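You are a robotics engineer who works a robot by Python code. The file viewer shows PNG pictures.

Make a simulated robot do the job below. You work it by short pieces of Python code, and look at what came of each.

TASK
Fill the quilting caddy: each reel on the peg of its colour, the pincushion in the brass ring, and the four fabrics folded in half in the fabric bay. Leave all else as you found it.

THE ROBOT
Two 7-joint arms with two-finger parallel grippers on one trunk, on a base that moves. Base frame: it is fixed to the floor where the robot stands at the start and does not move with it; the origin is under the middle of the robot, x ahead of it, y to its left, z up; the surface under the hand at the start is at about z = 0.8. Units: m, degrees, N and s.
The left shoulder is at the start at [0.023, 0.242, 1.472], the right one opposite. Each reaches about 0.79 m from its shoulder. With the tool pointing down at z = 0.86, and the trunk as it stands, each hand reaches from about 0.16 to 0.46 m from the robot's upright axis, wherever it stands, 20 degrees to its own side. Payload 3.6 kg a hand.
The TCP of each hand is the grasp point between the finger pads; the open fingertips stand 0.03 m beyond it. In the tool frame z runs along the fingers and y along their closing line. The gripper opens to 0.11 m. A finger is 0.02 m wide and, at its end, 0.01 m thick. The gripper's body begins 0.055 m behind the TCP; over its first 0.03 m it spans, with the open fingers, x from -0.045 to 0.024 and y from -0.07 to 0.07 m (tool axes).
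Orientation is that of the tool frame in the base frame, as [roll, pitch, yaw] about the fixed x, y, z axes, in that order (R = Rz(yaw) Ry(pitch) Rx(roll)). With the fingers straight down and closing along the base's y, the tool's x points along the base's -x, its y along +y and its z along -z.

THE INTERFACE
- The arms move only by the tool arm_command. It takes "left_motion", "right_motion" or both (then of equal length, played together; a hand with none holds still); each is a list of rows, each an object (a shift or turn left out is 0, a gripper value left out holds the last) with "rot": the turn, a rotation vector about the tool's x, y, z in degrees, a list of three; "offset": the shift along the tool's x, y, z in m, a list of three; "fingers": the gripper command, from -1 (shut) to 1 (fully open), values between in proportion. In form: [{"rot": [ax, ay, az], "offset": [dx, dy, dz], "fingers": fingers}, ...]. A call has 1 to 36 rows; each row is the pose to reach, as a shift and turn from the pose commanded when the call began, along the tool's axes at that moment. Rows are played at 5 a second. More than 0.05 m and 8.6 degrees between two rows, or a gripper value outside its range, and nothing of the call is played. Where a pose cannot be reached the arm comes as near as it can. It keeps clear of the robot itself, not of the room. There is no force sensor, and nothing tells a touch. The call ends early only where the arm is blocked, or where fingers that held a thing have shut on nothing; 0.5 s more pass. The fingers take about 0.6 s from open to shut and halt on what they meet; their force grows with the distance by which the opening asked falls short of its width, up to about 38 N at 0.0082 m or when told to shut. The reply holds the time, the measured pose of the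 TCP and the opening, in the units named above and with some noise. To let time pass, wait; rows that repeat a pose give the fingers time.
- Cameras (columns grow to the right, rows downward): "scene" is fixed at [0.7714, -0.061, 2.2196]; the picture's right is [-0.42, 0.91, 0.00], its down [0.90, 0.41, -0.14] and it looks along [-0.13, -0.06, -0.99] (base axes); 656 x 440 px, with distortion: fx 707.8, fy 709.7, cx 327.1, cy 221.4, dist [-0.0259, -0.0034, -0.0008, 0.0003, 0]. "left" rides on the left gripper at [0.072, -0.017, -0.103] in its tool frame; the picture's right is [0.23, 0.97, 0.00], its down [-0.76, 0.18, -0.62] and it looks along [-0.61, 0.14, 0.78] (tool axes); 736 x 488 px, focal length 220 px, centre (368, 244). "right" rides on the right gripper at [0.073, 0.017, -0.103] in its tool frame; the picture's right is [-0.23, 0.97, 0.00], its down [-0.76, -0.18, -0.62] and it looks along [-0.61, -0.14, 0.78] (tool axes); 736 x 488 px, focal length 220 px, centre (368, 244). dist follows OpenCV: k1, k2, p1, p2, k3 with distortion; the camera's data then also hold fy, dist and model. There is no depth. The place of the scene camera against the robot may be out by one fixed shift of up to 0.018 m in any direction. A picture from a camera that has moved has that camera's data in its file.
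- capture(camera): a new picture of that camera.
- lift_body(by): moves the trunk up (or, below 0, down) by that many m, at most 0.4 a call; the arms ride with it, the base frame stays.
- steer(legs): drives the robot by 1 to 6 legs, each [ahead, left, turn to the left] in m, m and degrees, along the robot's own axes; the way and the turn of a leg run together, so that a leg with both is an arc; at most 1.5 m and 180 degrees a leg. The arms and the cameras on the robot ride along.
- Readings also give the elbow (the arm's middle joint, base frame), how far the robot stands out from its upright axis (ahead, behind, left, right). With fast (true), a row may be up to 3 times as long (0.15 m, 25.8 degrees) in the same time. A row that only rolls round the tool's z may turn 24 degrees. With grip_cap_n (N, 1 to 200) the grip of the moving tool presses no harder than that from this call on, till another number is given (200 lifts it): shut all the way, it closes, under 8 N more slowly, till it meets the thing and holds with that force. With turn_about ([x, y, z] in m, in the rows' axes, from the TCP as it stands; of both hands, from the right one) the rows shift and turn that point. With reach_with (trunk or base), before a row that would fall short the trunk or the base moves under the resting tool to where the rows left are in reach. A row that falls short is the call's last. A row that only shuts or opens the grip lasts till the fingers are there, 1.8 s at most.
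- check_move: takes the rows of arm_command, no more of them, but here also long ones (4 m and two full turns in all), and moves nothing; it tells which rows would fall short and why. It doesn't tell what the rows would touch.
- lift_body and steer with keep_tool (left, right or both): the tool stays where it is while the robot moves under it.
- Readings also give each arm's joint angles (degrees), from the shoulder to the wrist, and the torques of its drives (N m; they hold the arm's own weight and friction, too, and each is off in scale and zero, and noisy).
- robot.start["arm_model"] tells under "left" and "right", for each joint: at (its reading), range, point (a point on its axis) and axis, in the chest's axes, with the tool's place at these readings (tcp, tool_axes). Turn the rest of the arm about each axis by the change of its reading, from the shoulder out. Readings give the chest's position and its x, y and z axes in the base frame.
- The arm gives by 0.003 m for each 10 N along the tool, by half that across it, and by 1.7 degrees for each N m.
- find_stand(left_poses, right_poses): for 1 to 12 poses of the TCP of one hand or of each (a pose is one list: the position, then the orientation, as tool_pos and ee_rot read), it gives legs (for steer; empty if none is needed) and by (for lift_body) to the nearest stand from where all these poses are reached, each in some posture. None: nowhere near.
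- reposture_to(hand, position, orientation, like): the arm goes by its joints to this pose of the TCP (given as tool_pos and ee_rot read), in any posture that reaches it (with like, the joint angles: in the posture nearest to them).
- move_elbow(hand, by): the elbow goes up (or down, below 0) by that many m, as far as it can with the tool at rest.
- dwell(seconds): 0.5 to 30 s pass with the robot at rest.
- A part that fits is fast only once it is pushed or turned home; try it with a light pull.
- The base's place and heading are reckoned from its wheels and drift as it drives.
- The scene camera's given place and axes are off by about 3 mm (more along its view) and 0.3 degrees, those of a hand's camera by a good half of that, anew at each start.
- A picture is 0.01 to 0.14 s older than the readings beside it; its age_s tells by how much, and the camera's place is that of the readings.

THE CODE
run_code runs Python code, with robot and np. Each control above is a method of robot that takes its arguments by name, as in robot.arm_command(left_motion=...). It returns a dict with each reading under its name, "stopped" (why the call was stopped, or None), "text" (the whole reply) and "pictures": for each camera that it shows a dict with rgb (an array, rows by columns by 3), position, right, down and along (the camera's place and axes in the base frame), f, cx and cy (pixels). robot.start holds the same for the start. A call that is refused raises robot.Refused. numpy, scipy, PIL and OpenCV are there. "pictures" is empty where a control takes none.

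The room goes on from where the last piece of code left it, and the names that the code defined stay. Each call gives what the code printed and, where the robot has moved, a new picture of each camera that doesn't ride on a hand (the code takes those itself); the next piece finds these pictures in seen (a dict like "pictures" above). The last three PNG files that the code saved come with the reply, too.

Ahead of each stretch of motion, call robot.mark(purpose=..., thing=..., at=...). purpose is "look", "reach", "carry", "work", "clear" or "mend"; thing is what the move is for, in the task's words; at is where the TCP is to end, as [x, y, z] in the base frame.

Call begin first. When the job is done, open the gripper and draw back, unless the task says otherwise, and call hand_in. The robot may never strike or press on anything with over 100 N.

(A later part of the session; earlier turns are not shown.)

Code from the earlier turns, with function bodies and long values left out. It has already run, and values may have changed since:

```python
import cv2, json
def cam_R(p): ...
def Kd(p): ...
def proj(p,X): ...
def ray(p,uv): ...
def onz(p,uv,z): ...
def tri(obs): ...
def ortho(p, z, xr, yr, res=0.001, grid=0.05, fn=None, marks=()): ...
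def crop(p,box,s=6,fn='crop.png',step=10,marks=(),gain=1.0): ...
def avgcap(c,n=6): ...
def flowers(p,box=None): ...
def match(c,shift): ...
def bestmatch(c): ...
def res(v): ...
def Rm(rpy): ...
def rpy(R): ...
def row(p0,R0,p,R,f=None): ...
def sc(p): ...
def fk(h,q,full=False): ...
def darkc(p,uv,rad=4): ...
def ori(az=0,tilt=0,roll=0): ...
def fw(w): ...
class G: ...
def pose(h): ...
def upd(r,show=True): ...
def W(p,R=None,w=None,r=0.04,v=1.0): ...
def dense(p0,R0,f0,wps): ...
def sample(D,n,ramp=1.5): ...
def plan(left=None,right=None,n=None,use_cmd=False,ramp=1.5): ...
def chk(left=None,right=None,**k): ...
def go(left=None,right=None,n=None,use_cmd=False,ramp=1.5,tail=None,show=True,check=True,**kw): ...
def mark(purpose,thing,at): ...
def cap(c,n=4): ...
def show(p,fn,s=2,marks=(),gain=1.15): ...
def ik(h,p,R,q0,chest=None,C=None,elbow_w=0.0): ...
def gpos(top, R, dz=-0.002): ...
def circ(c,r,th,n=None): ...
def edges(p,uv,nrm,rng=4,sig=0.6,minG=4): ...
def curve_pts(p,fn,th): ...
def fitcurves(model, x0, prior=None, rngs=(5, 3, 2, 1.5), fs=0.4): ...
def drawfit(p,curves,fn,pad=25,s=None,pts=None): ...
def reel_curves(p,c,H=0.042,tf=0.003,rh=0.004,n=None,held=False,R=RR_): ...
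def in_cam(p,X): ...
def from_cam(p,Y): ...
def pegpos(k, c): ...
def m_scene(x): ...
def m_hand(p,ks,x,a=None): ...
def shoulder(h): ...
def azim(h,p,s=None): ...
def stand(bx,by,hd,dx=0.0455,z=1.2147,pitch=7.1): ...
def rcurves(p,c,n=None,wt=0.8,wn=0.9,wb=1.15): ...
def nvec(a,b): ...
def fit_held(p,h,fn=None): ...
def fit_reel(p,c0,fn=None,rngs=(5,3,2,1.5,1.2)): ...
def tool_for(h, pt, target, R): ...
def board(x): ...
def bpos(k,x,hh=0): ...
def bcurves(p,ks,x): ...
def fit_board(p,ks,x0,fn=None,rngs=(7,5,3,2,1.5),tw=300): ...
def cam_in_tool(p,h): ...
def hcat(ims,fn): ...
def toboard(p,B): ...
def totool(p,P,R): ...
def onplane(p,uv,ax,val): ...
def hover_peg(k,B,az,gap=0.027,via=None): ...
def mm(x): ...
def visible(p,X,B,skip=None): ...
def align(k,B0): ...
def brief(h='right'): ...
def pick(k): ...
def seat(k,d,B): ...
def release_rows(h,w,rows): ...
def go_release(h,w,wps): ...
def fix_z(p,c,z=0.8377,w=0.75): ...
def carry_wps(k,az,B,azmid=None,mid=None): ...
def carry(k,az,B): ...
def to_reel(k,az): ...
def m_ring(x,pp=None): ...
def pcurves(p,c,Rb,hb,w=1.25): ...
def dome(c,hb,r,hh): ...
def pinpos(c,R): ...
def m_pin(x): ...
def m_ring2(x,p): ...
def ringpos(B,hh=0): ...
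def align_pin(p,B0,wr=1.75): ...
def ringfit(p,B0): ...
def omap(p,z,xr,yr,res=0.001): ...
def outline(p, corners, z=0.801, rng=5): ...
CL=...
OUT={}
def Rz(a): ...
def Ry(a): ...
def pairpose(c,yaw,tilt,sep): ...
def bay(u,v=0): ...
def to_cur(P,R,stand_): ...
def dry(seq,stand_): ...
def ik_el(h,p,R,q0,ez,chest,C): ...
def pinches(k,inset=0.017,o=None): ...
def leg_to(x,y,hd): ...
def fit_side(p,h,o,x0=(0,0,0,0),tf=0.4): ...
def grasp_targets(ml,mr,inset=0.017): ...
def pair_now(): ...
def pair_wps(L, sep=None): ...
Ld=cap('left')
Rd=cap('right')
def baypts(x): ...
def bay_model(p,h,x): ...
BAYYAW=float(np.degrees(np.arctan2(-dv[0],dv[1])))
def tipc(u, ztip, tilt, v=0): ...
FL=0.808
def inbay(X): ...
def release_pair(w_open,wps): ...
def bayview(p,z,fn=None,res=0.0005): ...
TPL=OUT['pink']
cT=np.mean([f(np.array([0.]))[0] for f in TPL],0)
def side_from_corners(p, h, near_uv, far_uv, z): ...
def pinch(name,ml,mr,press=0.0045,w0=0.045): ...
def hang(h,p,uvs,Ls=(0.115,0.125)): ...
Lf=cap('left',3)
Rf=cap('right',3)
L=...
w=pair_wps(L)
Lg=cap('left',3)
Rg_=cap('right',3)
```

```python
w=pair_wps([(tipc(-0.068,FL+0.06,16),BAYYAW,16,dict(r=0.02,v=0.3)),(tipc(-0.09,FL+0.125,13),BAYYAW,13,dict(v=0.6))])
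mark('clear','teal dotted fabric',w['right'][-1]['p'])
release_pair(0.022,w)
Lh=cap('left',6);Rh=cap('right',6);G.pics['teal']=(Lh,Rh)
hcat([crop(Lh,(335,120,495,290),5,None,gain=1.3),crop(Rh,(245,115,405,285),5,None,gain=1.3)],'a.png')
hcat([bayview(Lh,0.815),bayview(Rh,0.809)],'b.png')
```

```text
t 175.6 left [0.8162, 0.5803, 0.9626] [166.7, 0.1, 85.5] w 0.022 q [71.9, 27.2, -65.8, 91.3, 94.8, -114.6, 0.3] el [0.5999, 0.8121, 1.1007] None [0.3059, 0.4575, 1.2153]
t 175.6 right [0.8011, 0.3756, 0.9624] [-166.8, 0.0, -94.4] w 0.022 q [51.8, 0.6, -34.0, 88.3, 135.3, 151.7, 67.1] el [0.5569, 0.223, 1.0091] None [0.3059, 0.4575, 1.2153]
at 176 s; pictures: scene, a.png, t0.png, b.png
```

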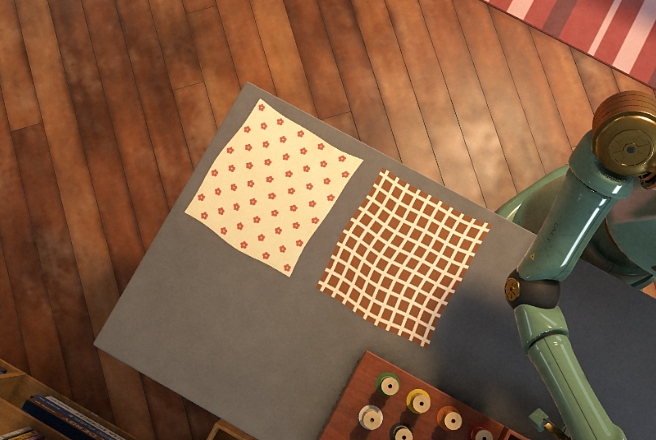

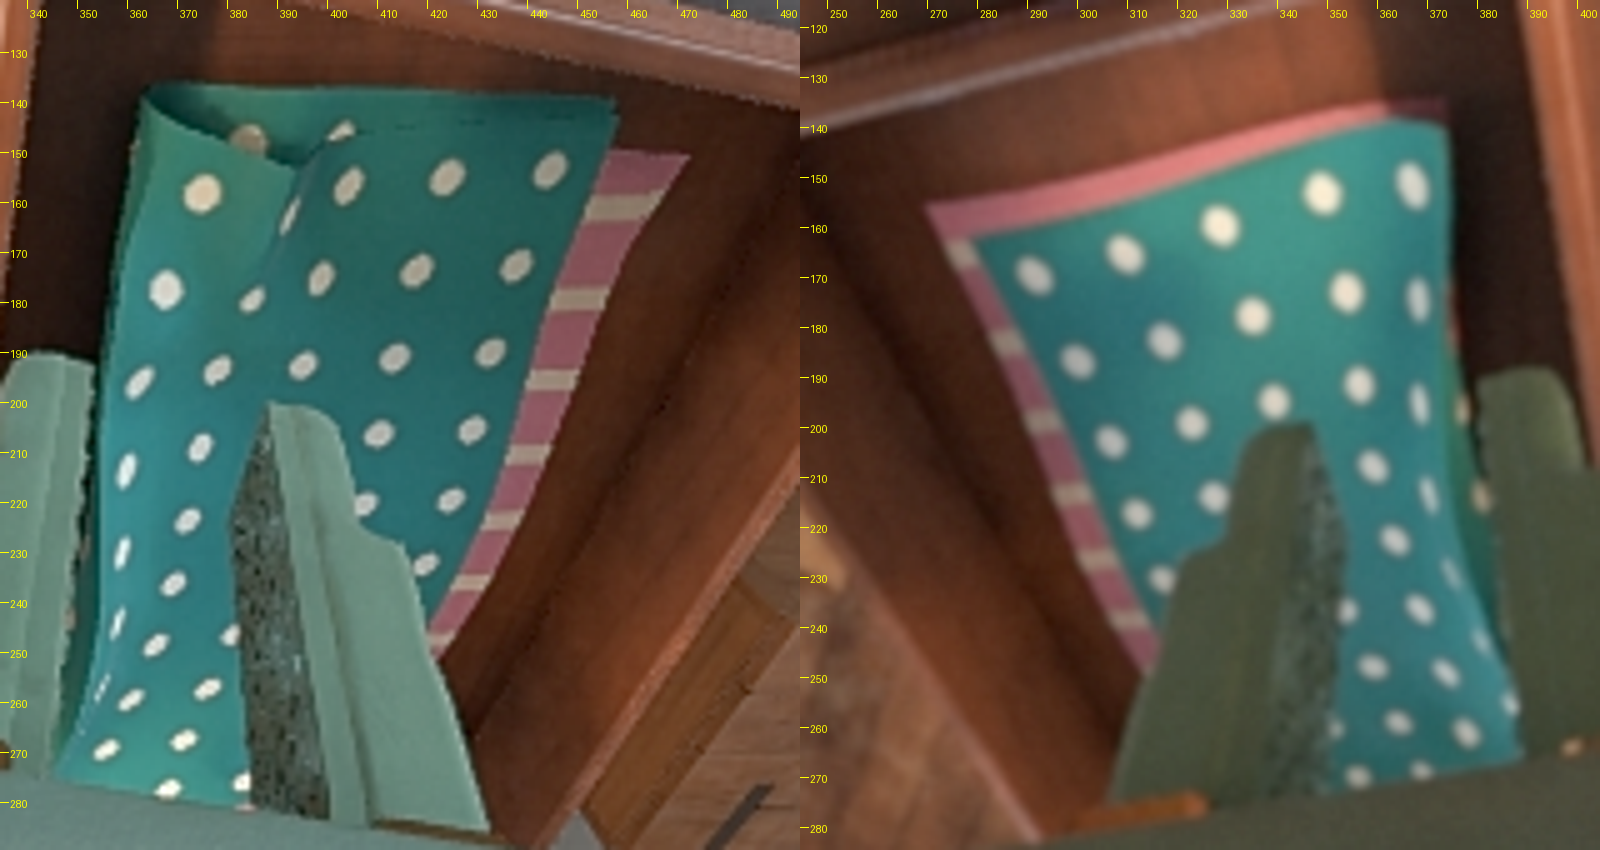

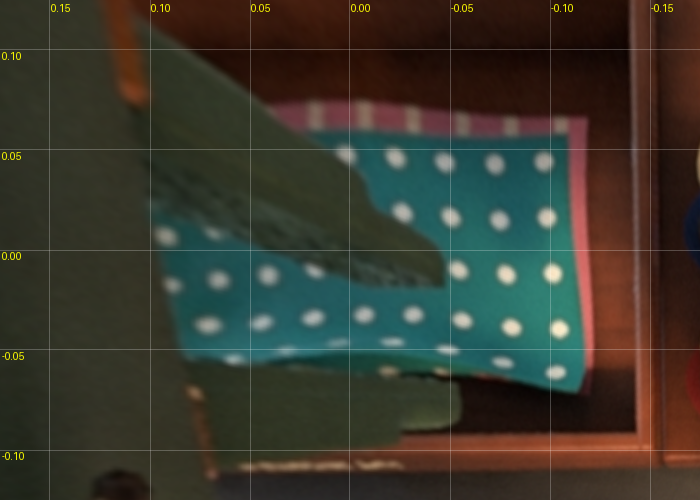

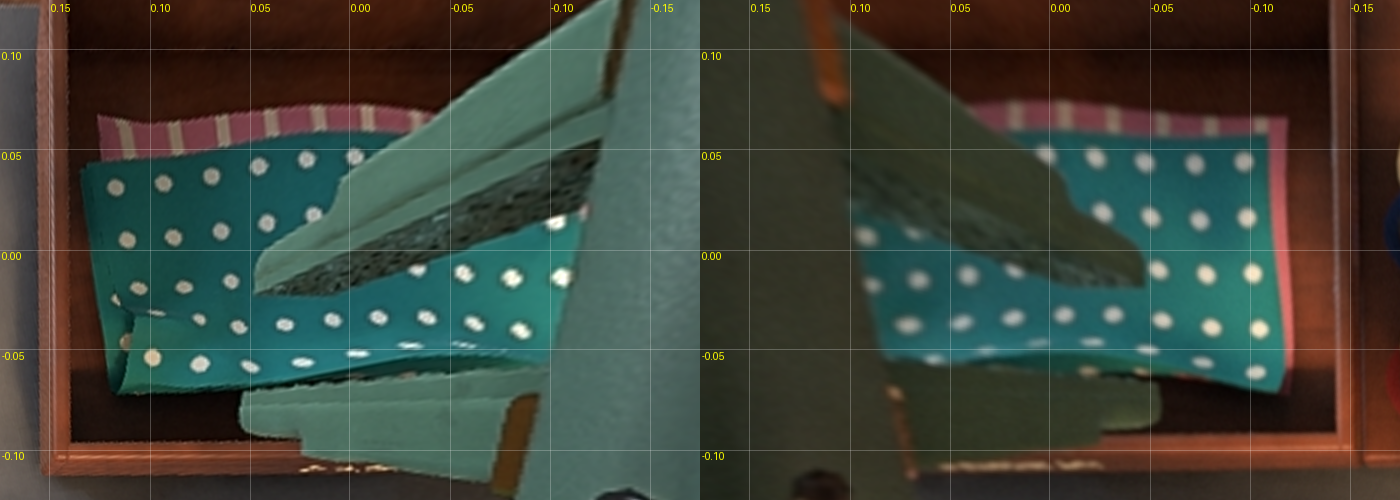

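```python
Rq=dict(Rh);Rq['position']=Rh['position']+[0,-0.007,0.0063]
for n,a,b in [('far row',(417,233),(316,235.5)),('row4 c5',(367,236),(363,223)),('row4 c4',(370,223),(368,237)),('row4 c6',(363,248),(359,208)),('row5 c5',(356,245),(374,229)),('row5 c4',(357,230),(381,243))]:
    X,e=tri([(Lh,a),(Rq,b)]);print(n,inbay(X),'height',round(X[2]-0.8095,4),e)
# brown: the template placed by its corners in the scene picture
def place_tpl(corners):
    A=np.array([f(np.array([0.]))[0,:2] for f in TPL]);Bq=np.array(corners);a=A-A.mean(0);b=Bq-Bq.mean(0)
    th=np.arctan2((a[:,0]*b[:,1]-a[:,1]*b[:,0]).sum(),(a*b).sum());return Bq.mean(0)-A.mean(0),np.degrees(th)
def moved(sh,dy): return [(lambda t,f=f:(f(t)-cT)@Rz(dy).T+cT+np.r_[sh,0]) for f in TPL]
OUT['brown']=moved(*place_tpl(CL['brown']));print([f(np.array([0.]))[0,:2].round(4) for f in OUT['brown']])
c,yaw,sep=pinches('brown');print(c,yaw,sep)
PS=(*(c-Rz(yaw)[:2,0]*0.43),yaw);print(PS,leg_to(*PS))
```

```text
far row [[ 0.0442 -0.0015]] height 0.0115 [array([2.9, 1.3]), array([ 2.9, -1.2])]
row4 c5 [[-0.0341 -0.0142]] height 0.006 [array([2. , 0.6]), array([ 2. , -0.6])]
row4 c4 [[-0.0359  0.0104]] height 0.0076 [array([2. , 0.6]), array([ 1.8, -0.5])]
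row4 c6 [[-0.0346 -0.0387]] height 0.0051 [array([2. , 0.6]), array([ 2.3, -0.6])]
row5 c5 [[-0.0546 -0.0159]] height 0.0249 [array([1.8, 0.5]), array([ 1.9, -0.5])]
row5 c4 [[-0.0585  0.0096]] height 0.0241 [array([1.6, 0.4]), array([ 1.5, -0.4])]
[array([0.7151, 0.1266]), array([ 0.6984, -0.1252]), array([ 0.4158, -0.1035]), array([0.4327, 0.1481])]
[0.56510871 0.0063956 ] -3.8261157403836528 0.219573758518724
(np.float64(0.13606710890798934), np.float64(0.03508893835057552), np.float64(-3.8261157403836528)) [-0.10495424032420027, -0.427856668996285, -2.7261157403836527]
at 176 s; pictures: none, as the robot has not moved
```

```python
def goto_fabric(k,name):
    c,yaw,sep=pinches(k);PS=(*(c-Rz(yaw)[:2,0]*0.43),yaw)
    hov=pairpose([*c,0.897],yaw,0,0.21)
    w={h:[W(*to_cur(*hov[h],PS),0.045)] for h in hov}
    mark('reach',name,hov['right'][0]-[0,0,0.065])
    go(**w,show=False)
    upd(robot.steer(legs=[leg_to(*PS)]))
    La=cap('left');Ra=cap('right')
    hcat([crop(La,(140,40,600,300),2,None,step=20,gain=1.3),crop(Ra,(140,40,600,300),2,None,step=20,gain=1.3)],'a.png')
    return La,Ra
La,Ra=goto_fabric('brown','brown checked fabric')
```

```text
t 180.6 stopped None base [0.1377, 0.0346, -4.0] chest [0.181, 0.0334, 1.2153]
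  left [0.5705, 0.1132, 0.8975] [-179.7, 0.2, 86.4] w 0.0461 q [66.6, 29.6, -75.7, 105.8, 103.8, -116.9, 21.1] el [0.474, 0.3851, 1.075]
  right [0.5572, -0.0968, 0.8973] [179.8, 0.3, -93.5] w 0.0461 q [40.9, 14.8, -42.0, 105.6, 141.9, 165.5, 66.0] el [0.3681, -0.2831, 0.9709]
at 181 s; pictures: scene, a.png
```

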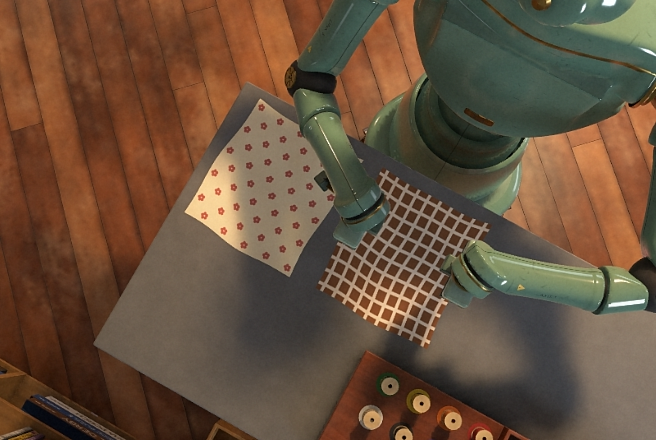

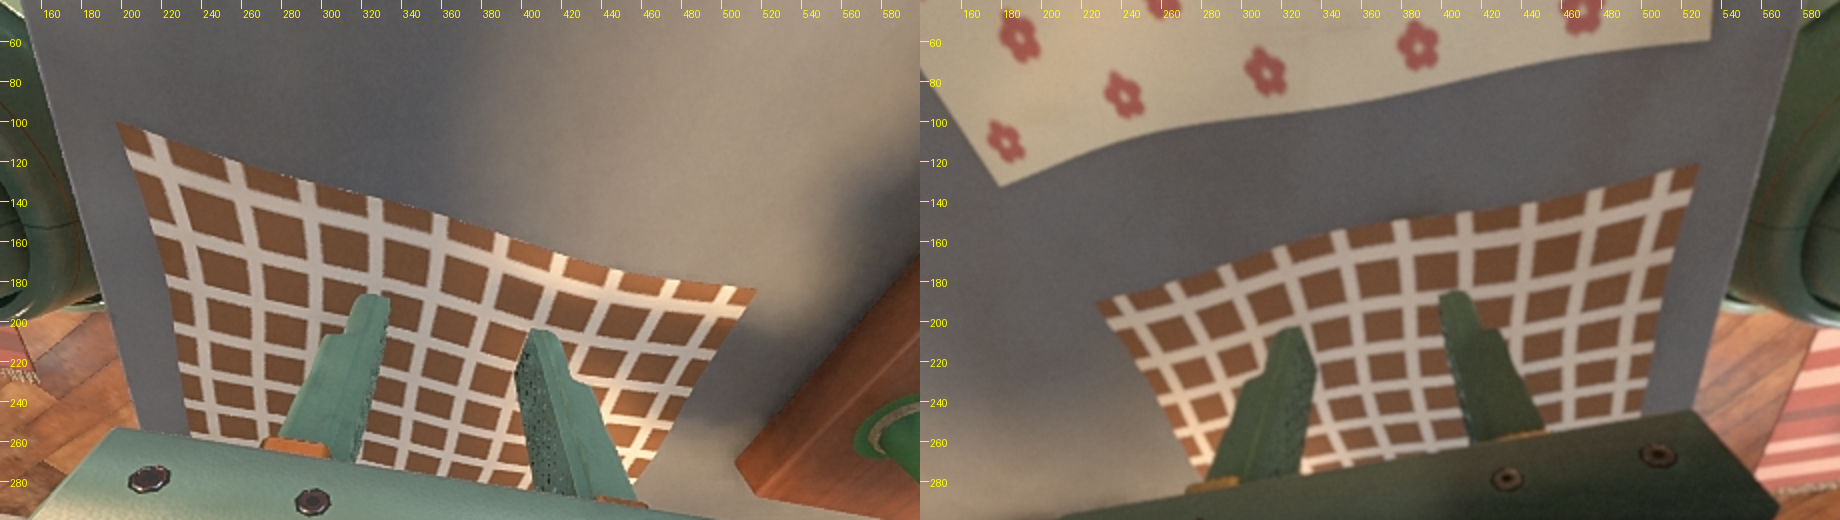

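```python
def side2(p,h,near_uv,far_uv,z,rngs=(2,1.5)):
    a,b=onz(p,[near_uv,far_uv],z)
    i=3 if h=='left' else 1;e=TPL[i];n0,f0=(e(np.array([0.]))[0],e(np.array([1.]))[0])[::1 if h=='left' else -1]
    dy=np.degrees(np.arctan2(*(b-a)[1::-1])-np.arctan2(*(f0-n0)[1::-1]))
    sh=(a+b)/2-(Rz(dy)@((n0+f0)/2-cT)+cT);x0=np.r_[sh,dy/573];print(h,'edge length',np.linalg.norm(b-a).round(4))
    tr=lambda x,X:(X-cT)@Rz(x[3]*573).T+cT+x[:3];tf=0.4
    parts=[(3,np.linspace(.02,.98,60)),(0,np.linspace(.02,tf,20)),(2,np.linspace(1-tf,.98,20))] if h=='left' else [(1,np.linspace(.02,.98,60)),(2,np.linspace(.02,tf,20)),(0,np.linspace(1-tf,.98,20))]
    mdl=lambda x:[(p,(lambda t,i=i:tr(x,TPL[i](t))),T) for i,T in parts]
    x,er=fitcurves(mdl,x0,prior=lambda x:(x-x0)*np.array([100,100,300,300]),rngs=rngs,fs=0.6)
    m=tr(x,e(np.array([.5])))[0];print(h,'refined by',((x-x0)[:3]*1000).round(1),'res',round(er,2),'mid',m.round(4))
    return m,drawfit(p,[f(T) for _,f,T in mdl(x)]+[m[None]],None,pad=10,s=2)
ml,i1=side2(La,'left',(197,100),(518,183.5),0.8014);mr,i2=side2(Ra,'right',(530,120),(226,190),0.7952)
hcat([i1,i2],'c.png')
assert abs(ml[2]-0.8014)<0.002 and abs(mr[2]-0.7952)<0.002
u=(ml-mr)*[1,1,0];u/=np.linalg.norm(u)
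Lb,Rb=pinch('brown checked fabric',ml+u*0.007,mr)
```

```text
left edge length 0.2814
left refined by [ 0.1  0.2 -0. ] res 0.24 mid [0.5712 0.1326 0.8014]
right edge length 0.2807
right refined by [-0.3  0.4 -0.1] res 0.2 mid [ 0.556  -0.1122  0.7951]
t 184.2 left [0.5703, 0.1192, 0.8317] [179.8, 0.1, 86.5] w 0.0022 q [58.3, 28.9, -75.7, 100.0, 91.0, -109.0, 12.2] el [0.4522, 0.3829, 1.0389] None [0.1797, 0.0332, 1.2151]
  lag mm [-0.1 -0.4  3.5]
t 184.2 right [0.5565, -0.0948, 0.8309] [179.9, 0.0, -93.7] w 0.0022 q [29.4, 7.0, -33.7, 98.8, 138.5, 148.8, 66.7] el [0.3232, -0.2409, 0.9339] None [0.1797, 0.0332, 1.2151]
  lag mm [-0.6  0.5  3.5]
at 184 s; pictures: scene, c.png, a.png, b.png
```

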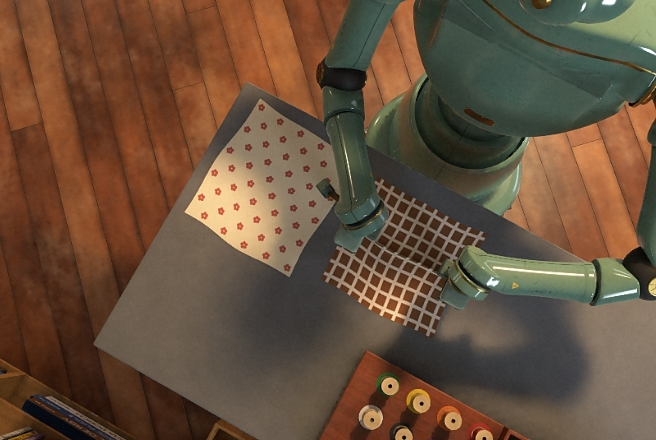

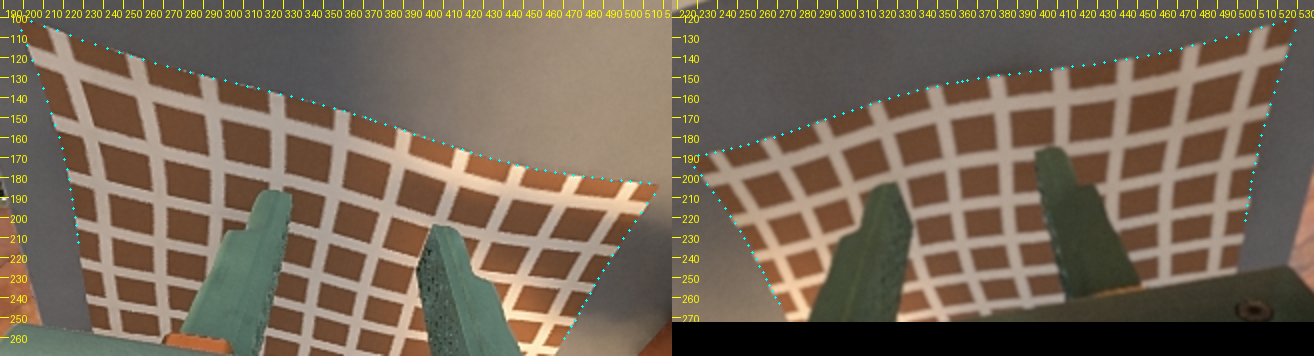

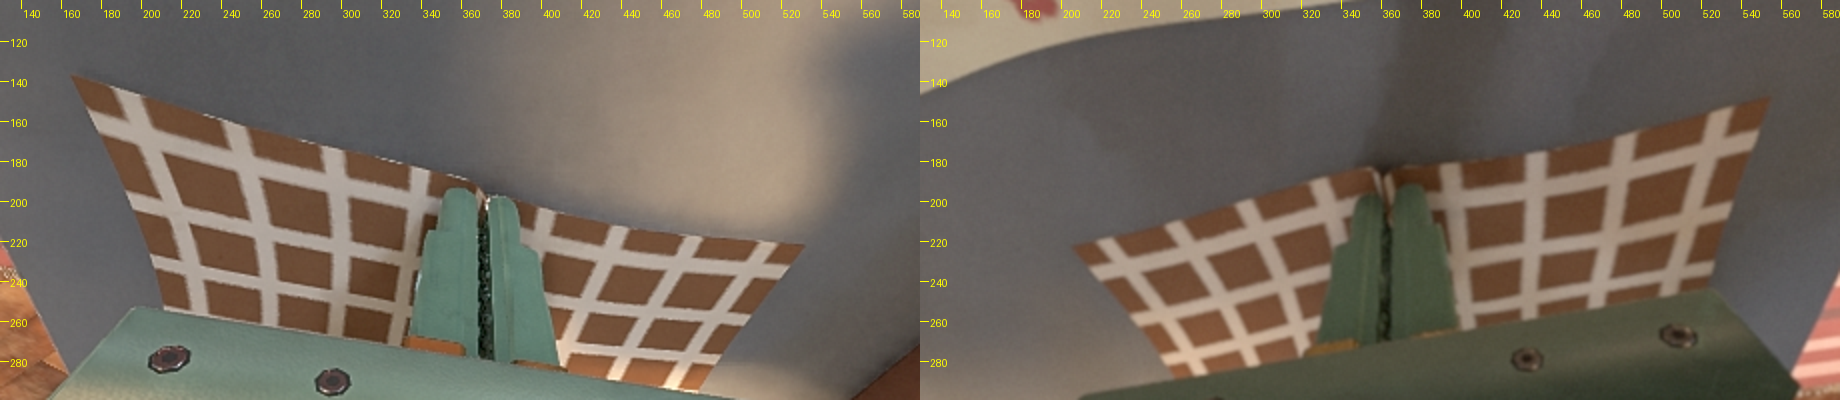

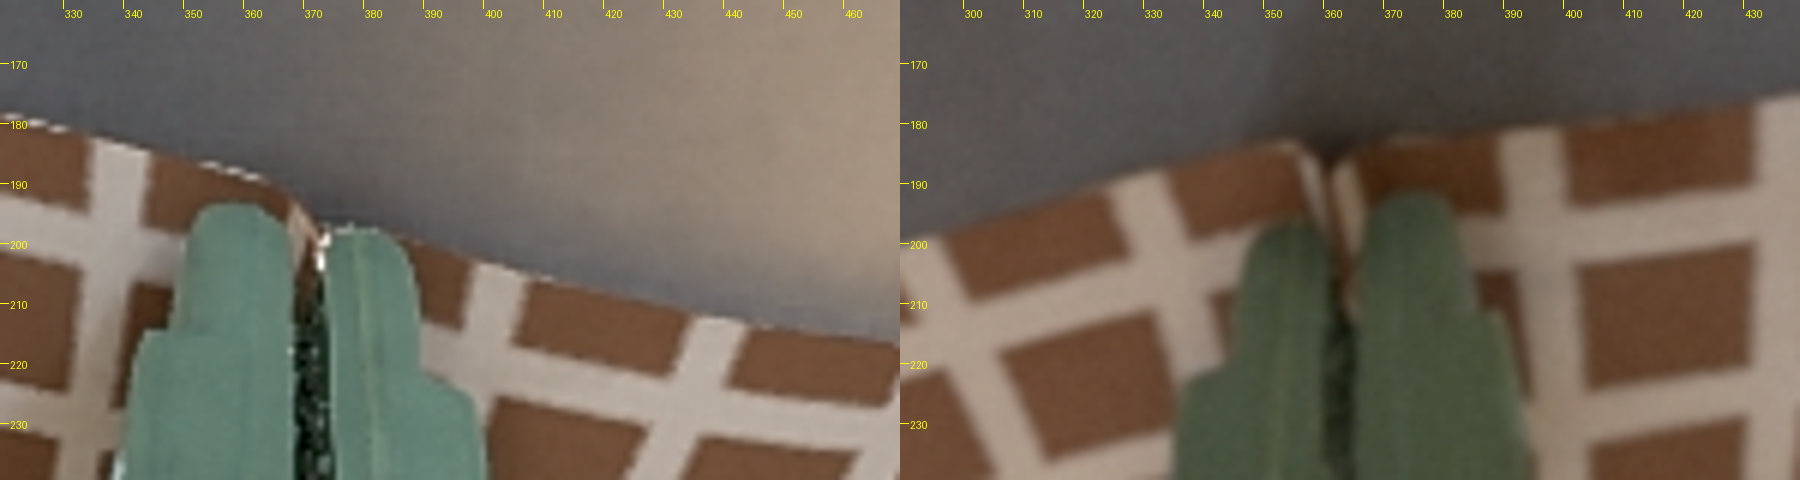

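```python
def lift_and_drive(name):
    c,yaw=pair_now();G.sep-=0.002
    w=pair_wps([(c+[0,0,0.07],yaw,5,dict(v=0.4,r=0.05)),(np.r_[c[:2]+Rz(yaw)[:2,0]*0.04,1.003],yaw,18,dict(v=0.5))])
    mark('work',name,w['right'][-1]['p']);go(**w,show=False)
    assert min(G.st['left_gripper_width'],G.st['right_gripper_width'])>0.0008
    mark('carry',name,[0.727,0.343,1.0])
    upd(robot.steer(legs=[leg_to(0.259,0.457,-1.3)]))
    Ld=cap('left',3);Rd=cap('right',3)
    hcat([crop(Ld,(280,40,600,300),3,None,step=20,gain=1.3),crop(Rd,(170,90,490,350),3,None,step=20,gain=1.3)],'a.png')
    return Ld,Rd
Ld2,Rd2=lift_and_drive('brown checked fabric')
```

```text
t 190.6 stopped None base [0.2535, 0.4569, -1.1] chest [0.2992, 0.4555, 1.215]
  left [0.7247, 0.5576, 0.9994] [162.1, -0.1, 89.0] w 0.0022 q [77.7, 32.2, -73.7, 115.4, 101.4, -121.7, 28.5] el [0.592, 0.833, 1.128]
  right [0.7207, 0.3437, 0.9991] [-161.8, 0.0, -91.1] w 0.0022 q [54.2, 18.2, -46.0, 114.8, 142.1, 165.4, 72.9] el [0.5469, 0.13, 1.0218]
at 191 s; pictures: scene, a.png
```

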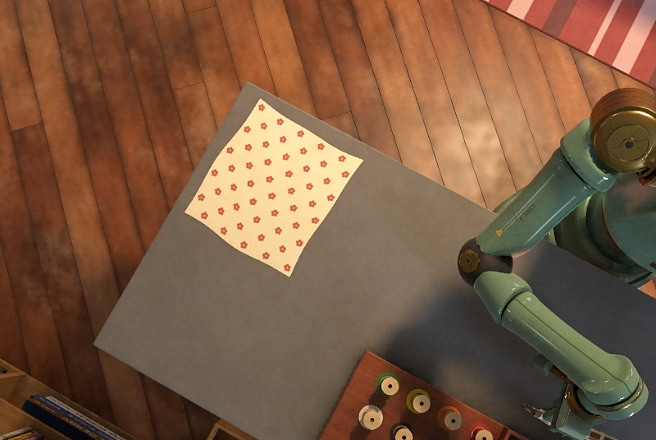

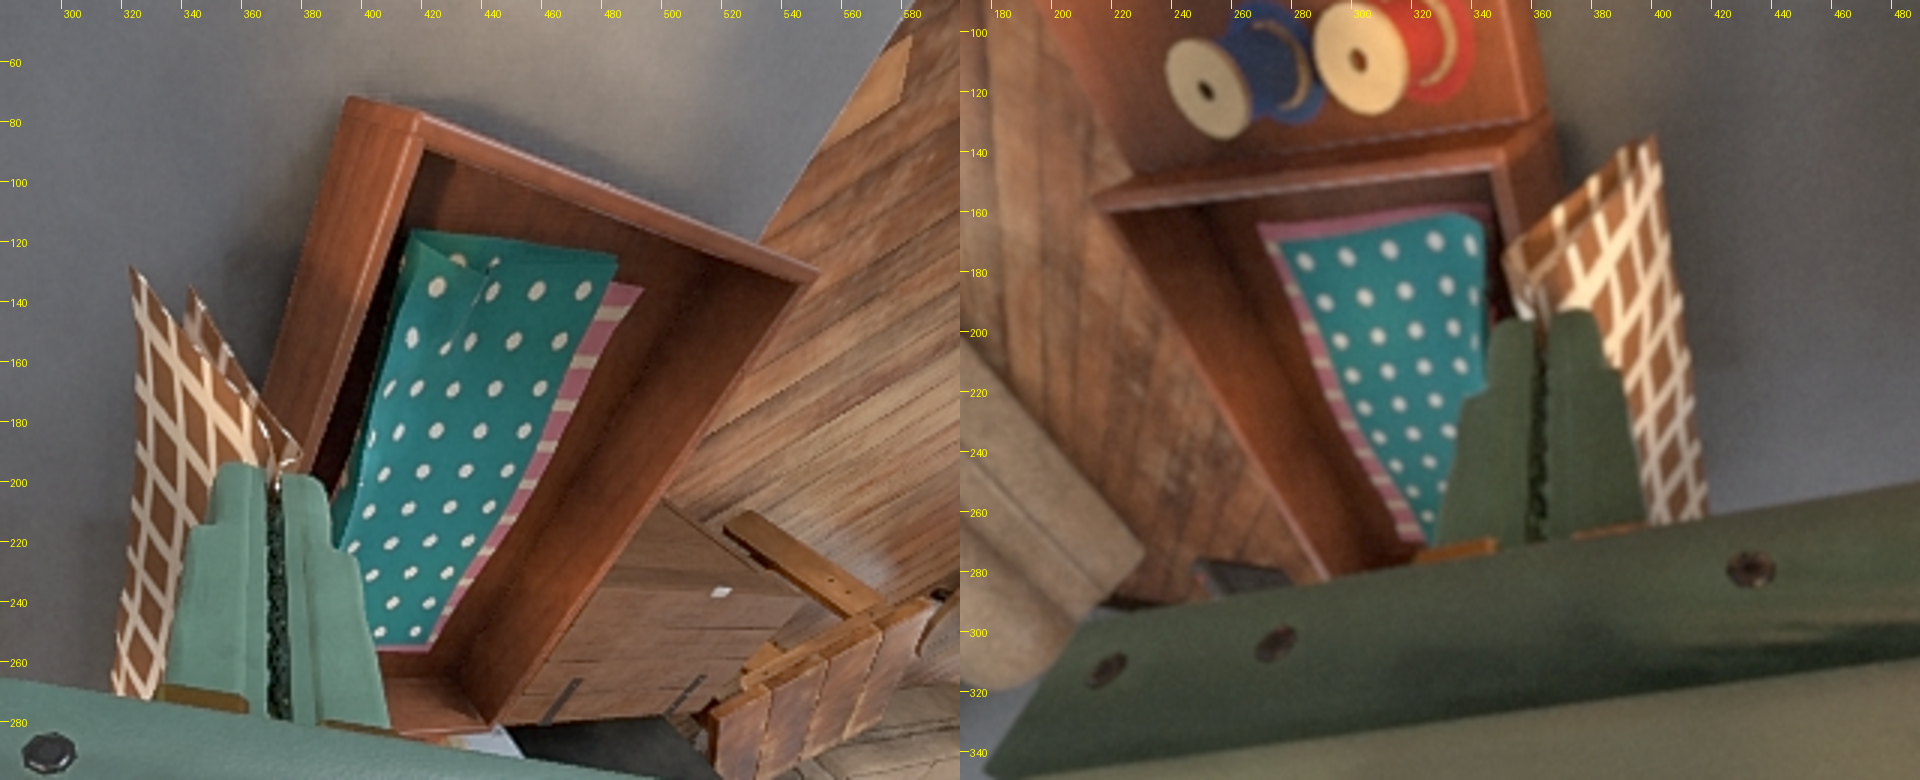

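```python
def rebay(Ld_,Rd_):
    # match the rim corners against the first visit's pictures
    out=[]
    for p0_,p1_,uvs,z in ((Ld,Ld_,[(418,77),(555,131)],0.860),(Rd,Rd_,[(354,138),(213,155)],0.853)):
        for uv in uvs:
            X=onz(p0_,[uv],z)[0];g=proj(p1_,X)[0];r_=9
            a=cv2.getRectSubPix(p0_['rgb'],(2*r_+1,2*r_+1),tuple(map(float,uv)));b=cv2.getRectSubPix(p1_['rgb'],(2*r_+25,2*r_+25),tuple(map(float,g)))
            a=cv2.resize(a,None,fx=4,fy=4,interpolation=cv2.INTER_CUBIC);b=cv2.resize(b,None,fx=4,fy=4,interpolation=cv2.INTER_CUBIC)
            m=cv2.matchTemplate(b,a,cv2.TM_CCOEFF_NORMED);_,s_,_,l=cv2.minMaxLoc(m);uv1=g+np.array(l)/4-12
            out.append(onz(p1_,[uv1],z)[0]);print(uv1.round(1),round(s_,2),((out[-1]-X)*1000).round(1))
    out=np.array(out);dv=out[:2].mean(0)-out[2:].mean(0)
    return out.mean(0)[:2],float(np.degrees(np.arctan2(-dv[0],dv[1])))
BAYC,BAYYAW=rebay(Ld2,Rd2);print(BAYC,BAYYAW)
assert np.linalg.norm(BAYC-[0.9056,0.471])<0.012
L=[(tipc(-0.12,1.005,20),BAYYAW,20,dict(r=0.04,v=0.6)),(tipc(0.04,1.0,28),BAYYAW,28,dict(r=0.05,v=0.6)),(tipc(0.086,FL+0.14,30),BAYYAW,30,dict(v=0.35))]
w=pair_wps(L);mark('carry','brown checked fabric',w['right'][-1]['p'])
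go(**w,show=False);brief('left');brief()
Le=cap('left',1);Re=cap('right',1)
hcat([crop(Le,(130,60,450,290),3,None,step=20,gain=1.3),crop(Re,(310,60,630,290),3,None,step=20,gain=1.3)],'a.png')
```

```text
[419.   78.1] 0.99 [-2.6  1.4  0. ]
[552.9 130.7] 0.96 [-2.8  1.5  0. ]
[352.9 139.5] 0.96 [-2.5  1.7  0. ]
[213.7 155.9] 0.94 [-2.   1.4  0. ]
[0.90310798 0.47249244] -4.157815990170008
t 194.2 left [0.9816, 0.5727, 0.9738] [150.1, 0.0, 85.7] w 0.0022 q [80.1, 7.9, -62.3, 43.0, 68.6, -79.6, -38.2] el [0.6272, 0.7069, 1.134] None [0.2992, 0.4547, 1.2147]
t 194.2 right [0.9655, 0.3613, 0.9743] [-150.1, -0.2, -94.1] w 0.0022 q [69.9, -12.9, -13.8, 40.5, 148.6, 90.6, 85.3] el [0.597, 0.2829, 1.0991] None [0.2992, 0.4547, 1.2147]
at 195 s; pictures: scene, a.png
```

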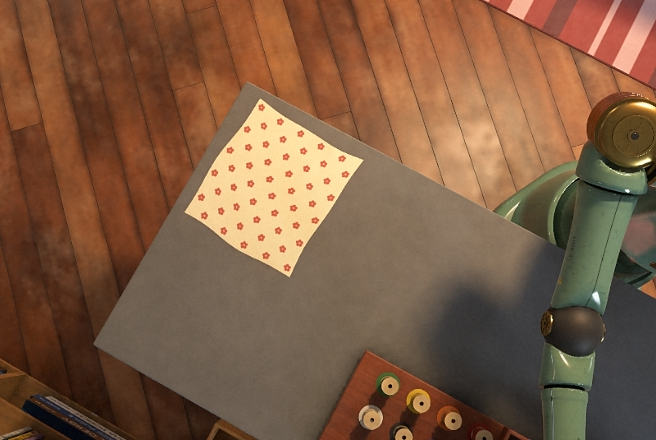

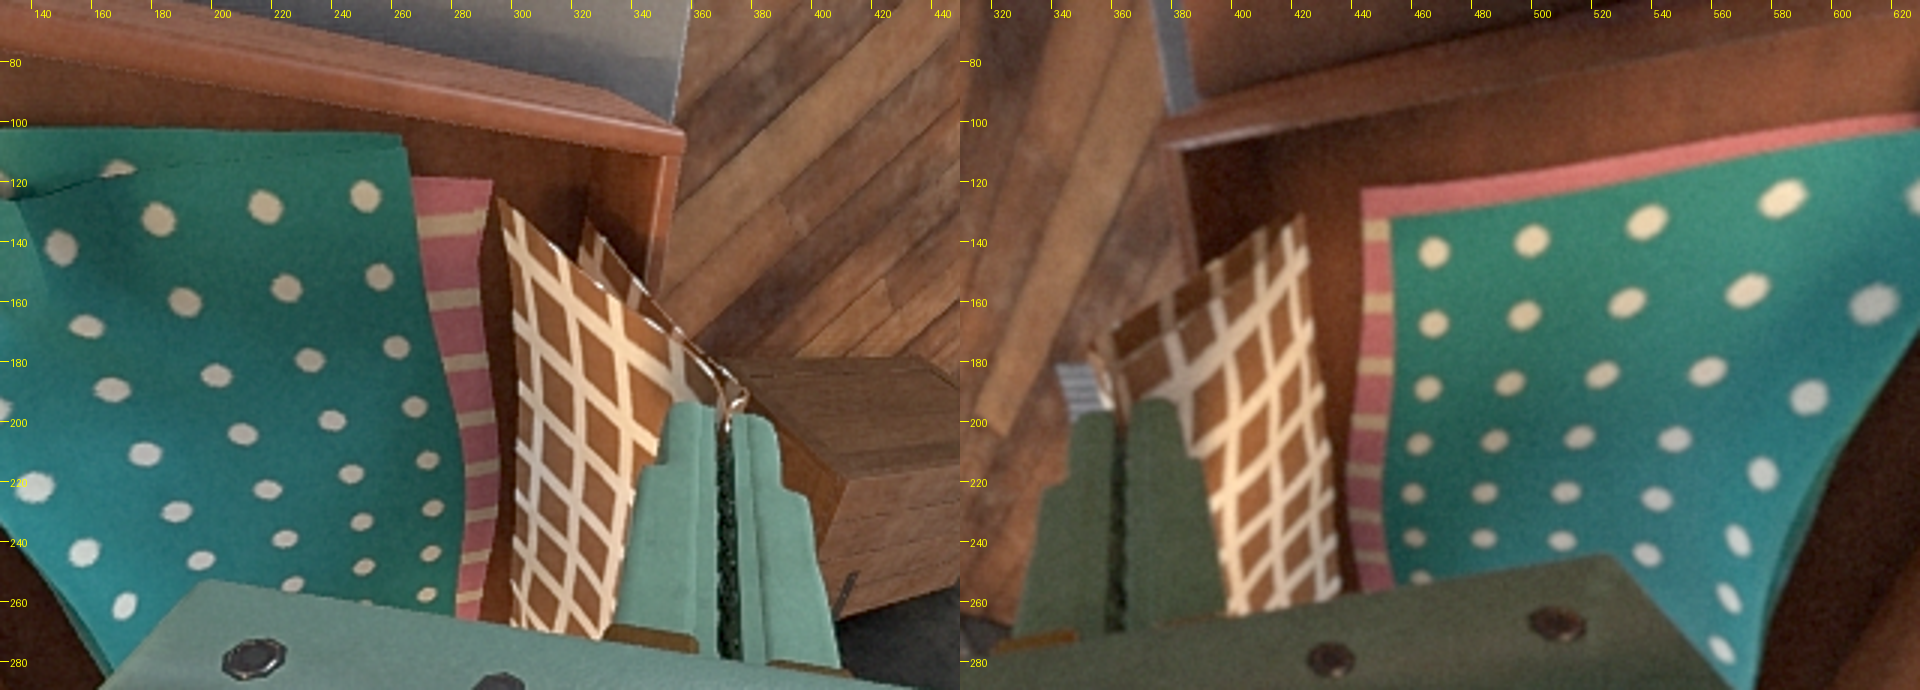

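```python
L=[(tipc(0.083,FL+0.123,30),BAYYAW,30,dict(r=0.012,v=0.3)),(tipc(0.048,FL+0.105,28),BAYYAW,28,dict(r=0.015,v=0.3)),(tipc(-0.008,FL+0.058,25),BAYYAW,25,dict(r=0.02,v=0.3)),(tipc(-0.037,FL+0.024,24),BAYYAW,24,dict(v=0.25))]
w=pair_wps(L);mark('work','brown checked fabric',w['right'][-1]['p'])
go(**w,show=False);brief('left');brief()
Lg=cap('left',2);Rg_=cap('right',2)
hcat([crop(Lg,(280,120,580,320),3,None,step=20,gain=1.4),crop(Rg_,(150,120,450,320),3,None,step=20,gain=1.4)],'a.png')
```

```text
t 198.9 left [0.8622, 0.5818, 0.8593] [155.9, 0.1, 86.0] w 0.0022 q [61.7, 22.8, -66.4, 76.9, 64.7, -86.5, -17.7] el [0.575, 0.7872, 1.0499] None [0.299, 0.4547, 1.2152]
t 198.9 right [0.8468, 0.3709, 0.859] [-155.9, 0.2, -94.1] w 0.0022 q [41.2, -8.0, -22.9, 73.2, 143.1, 103.9, 84.4] el [0.5092, 0.2629, 0.974] None [0.299, 0.4547, 1.2152]
at 199 s; pictures: scene, a.png
```

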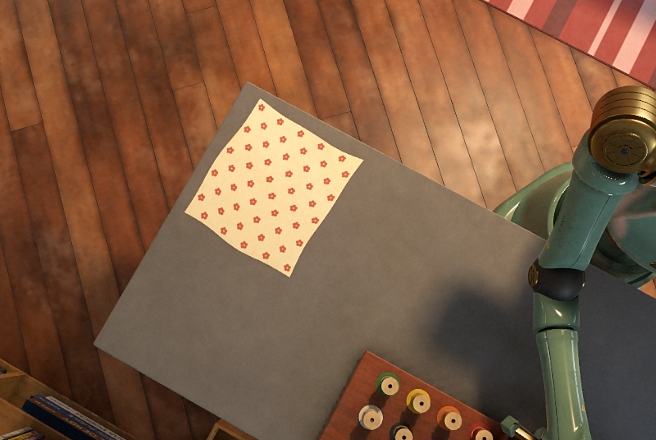

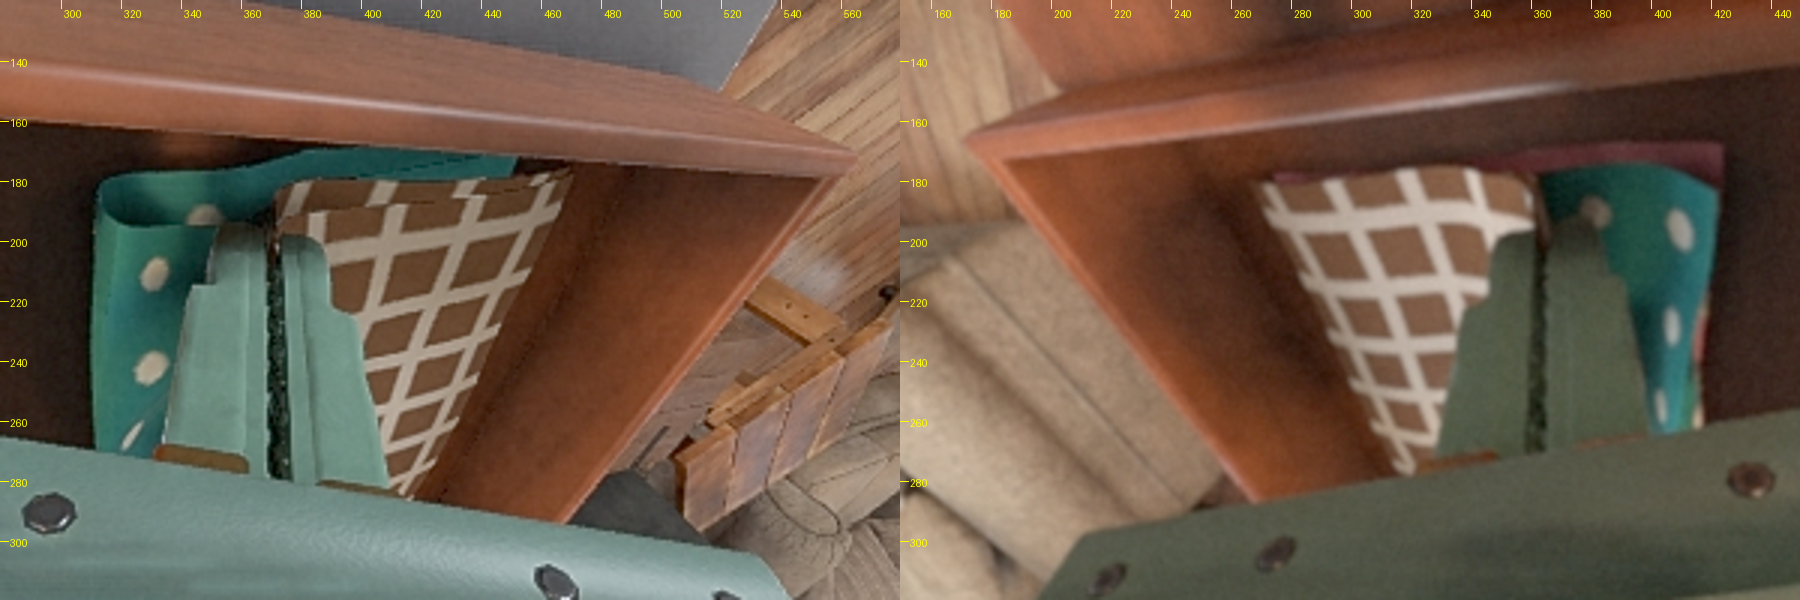

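```python
w=pair_wps([(tipc(-0.053,FL+0.062,23),BAYYAW,23,dict(r=0.02,v=0.3)),(tipc(-0.09,FL+0.125,13),BAYYAW,13,dict(v=0.6))])
mark('clear','brown checked fabric',w['right'][-1]['p'])
release_pair(0.022,w)
Lh=cap('left',6);Rh=cap('right',6);G.pics['brown']=(Lh,Rh)
hcat([crop(Lh,(335,120,495,290),5,None,gain=1.3),crop(Rh,(245,115,405,285),5,None,gain=1.3)],'a.png')
hcat([bayview(Lh,0.817),bayview(Rh,0.811)],'b.png')
```

```text
t 201.4 left [0.8139, 0.585, 0.9627] [166.9, 0.2, 85.8] w 0.022 q [71.5, 27.6, -64.6, 90.4, 94.9, -114.8, -0.9] el [0.592, 0.8109, 1.099] None [0.299, 0.4547, 1.2151]
t 201.4 right [0.7984, 0.3741, 0.9619] [-166.9, -0.1, -94.1] w 0.022 q [53.3, 1.6, -35.7, 86.9, 140.0, 148.8, 70.8] el [0.5552, 0.216, 1.0141] None [0.299, 0.4547, 1.2151]
at 201 s; pictures: scene, a.png, t0.png, b.png
```

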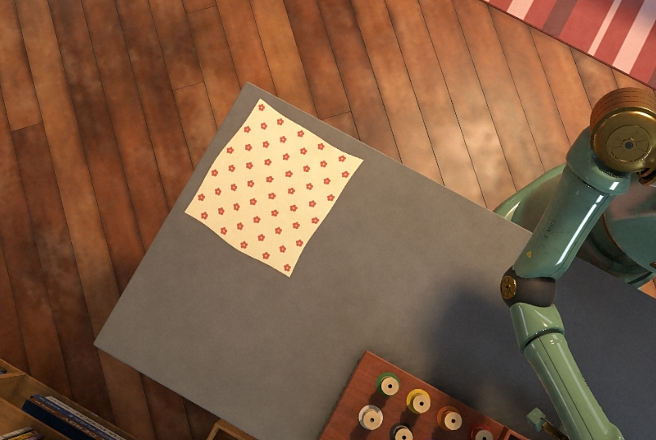

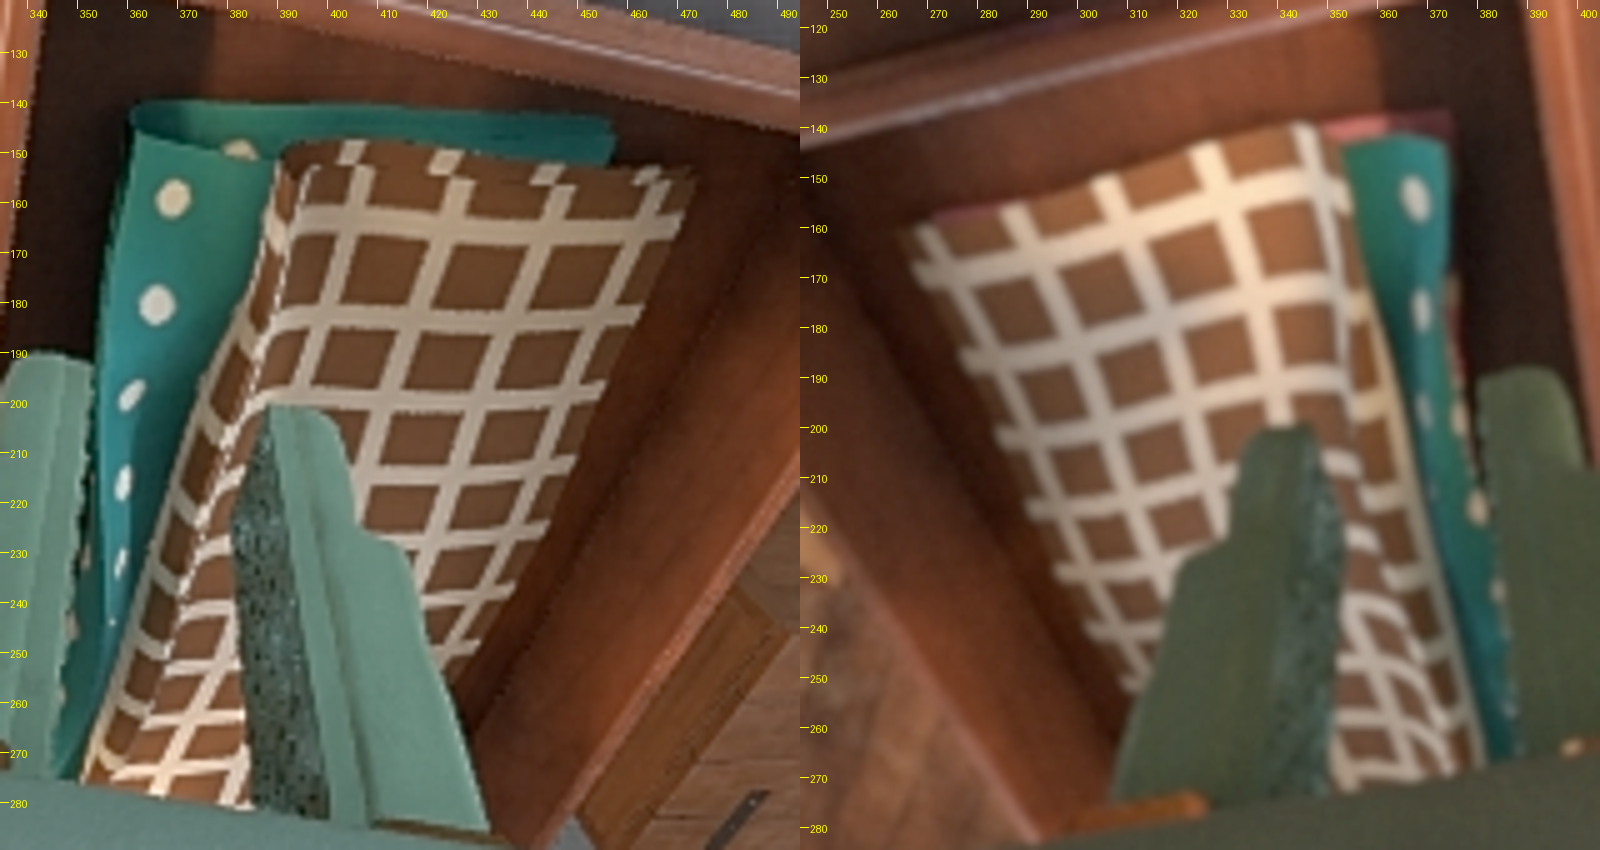

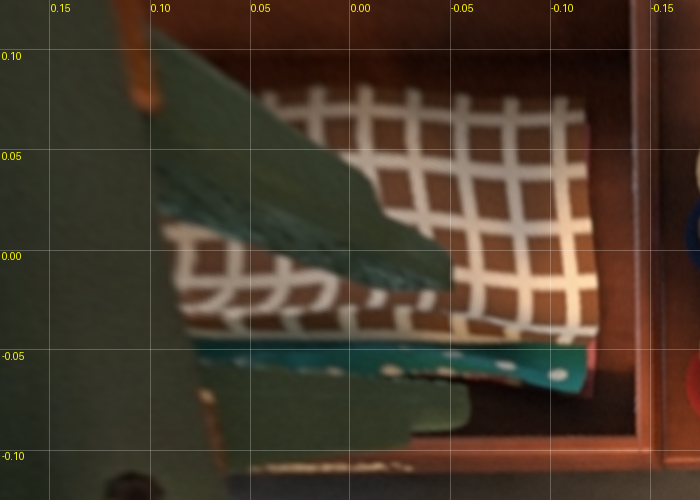

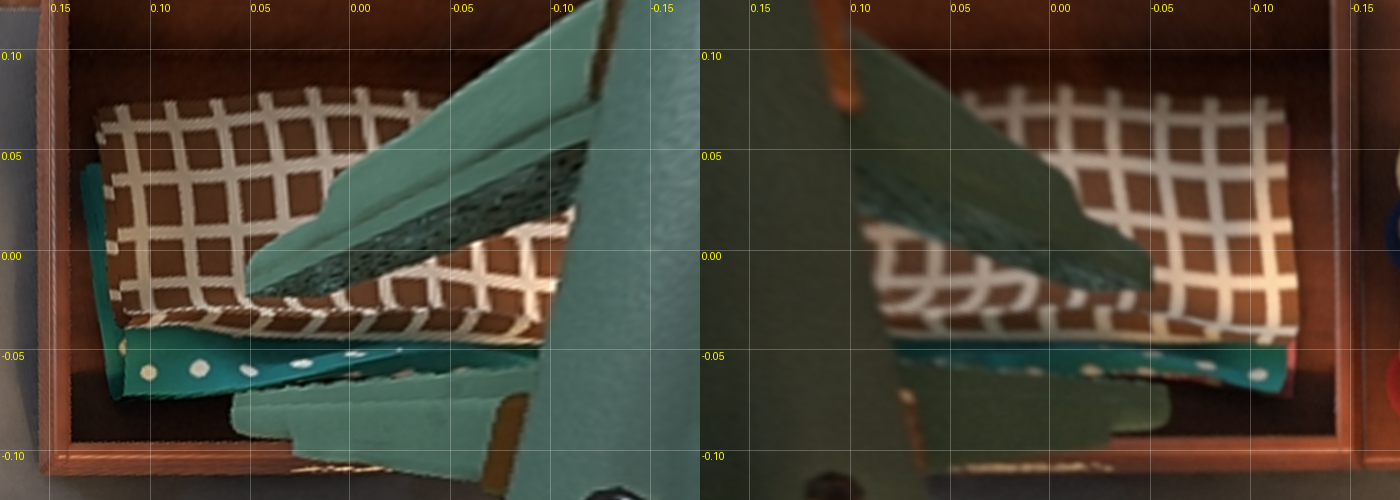

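```python
hcat([crop(Lh,(345,140,425,280),7,None,gain=1.3),crop(Rh,(320,130,400,275),7,None,gain=1.3)],'a.png')
Rq=dict(Rh);Rq['position']=Rh['position']+[0.003,-0.007,0.0063]
for n,a,b in [('c3',(378,216),(365,248)),('c4',(373,230),(362,236)),('c5',(369,242),(359,222)),('c6',(365,254),(356,208))]:
    X,e=tri([(Lh,a),(Rq,b)]);print(n,inbay(X),'height',round(X[2]-0.8095,4),e)
# the ends of the crease, from this picture and the one just before letting go
hcat([crop(Lh,(375,135,415,185),14,None,gain=1.3),crop(Rh,(330,130,370,180),14,None,gain=1.3)],'b.png')
```

```text
c3 [[-0.0261  0.0268]] height 0.0089 [array([3., 1.]), array([ 2.7, -0.8])]
c4 [[-0.0274  0.0028]] height 0.0093 [array([2.8, 0.9]), array([ 2.8, -0.8])]
c5 [[-0.0279 -0.021 ]] height 0.0076 [array([2.3, 0.7]), array([ 2.5, -0.7])]
c6 [[-0.0296 -0.0445]] height 0.0088 [array([1.9, 0.6]), array([ 2.2, -0.7])]
at 201 s; pictures: a.png, b.png
```

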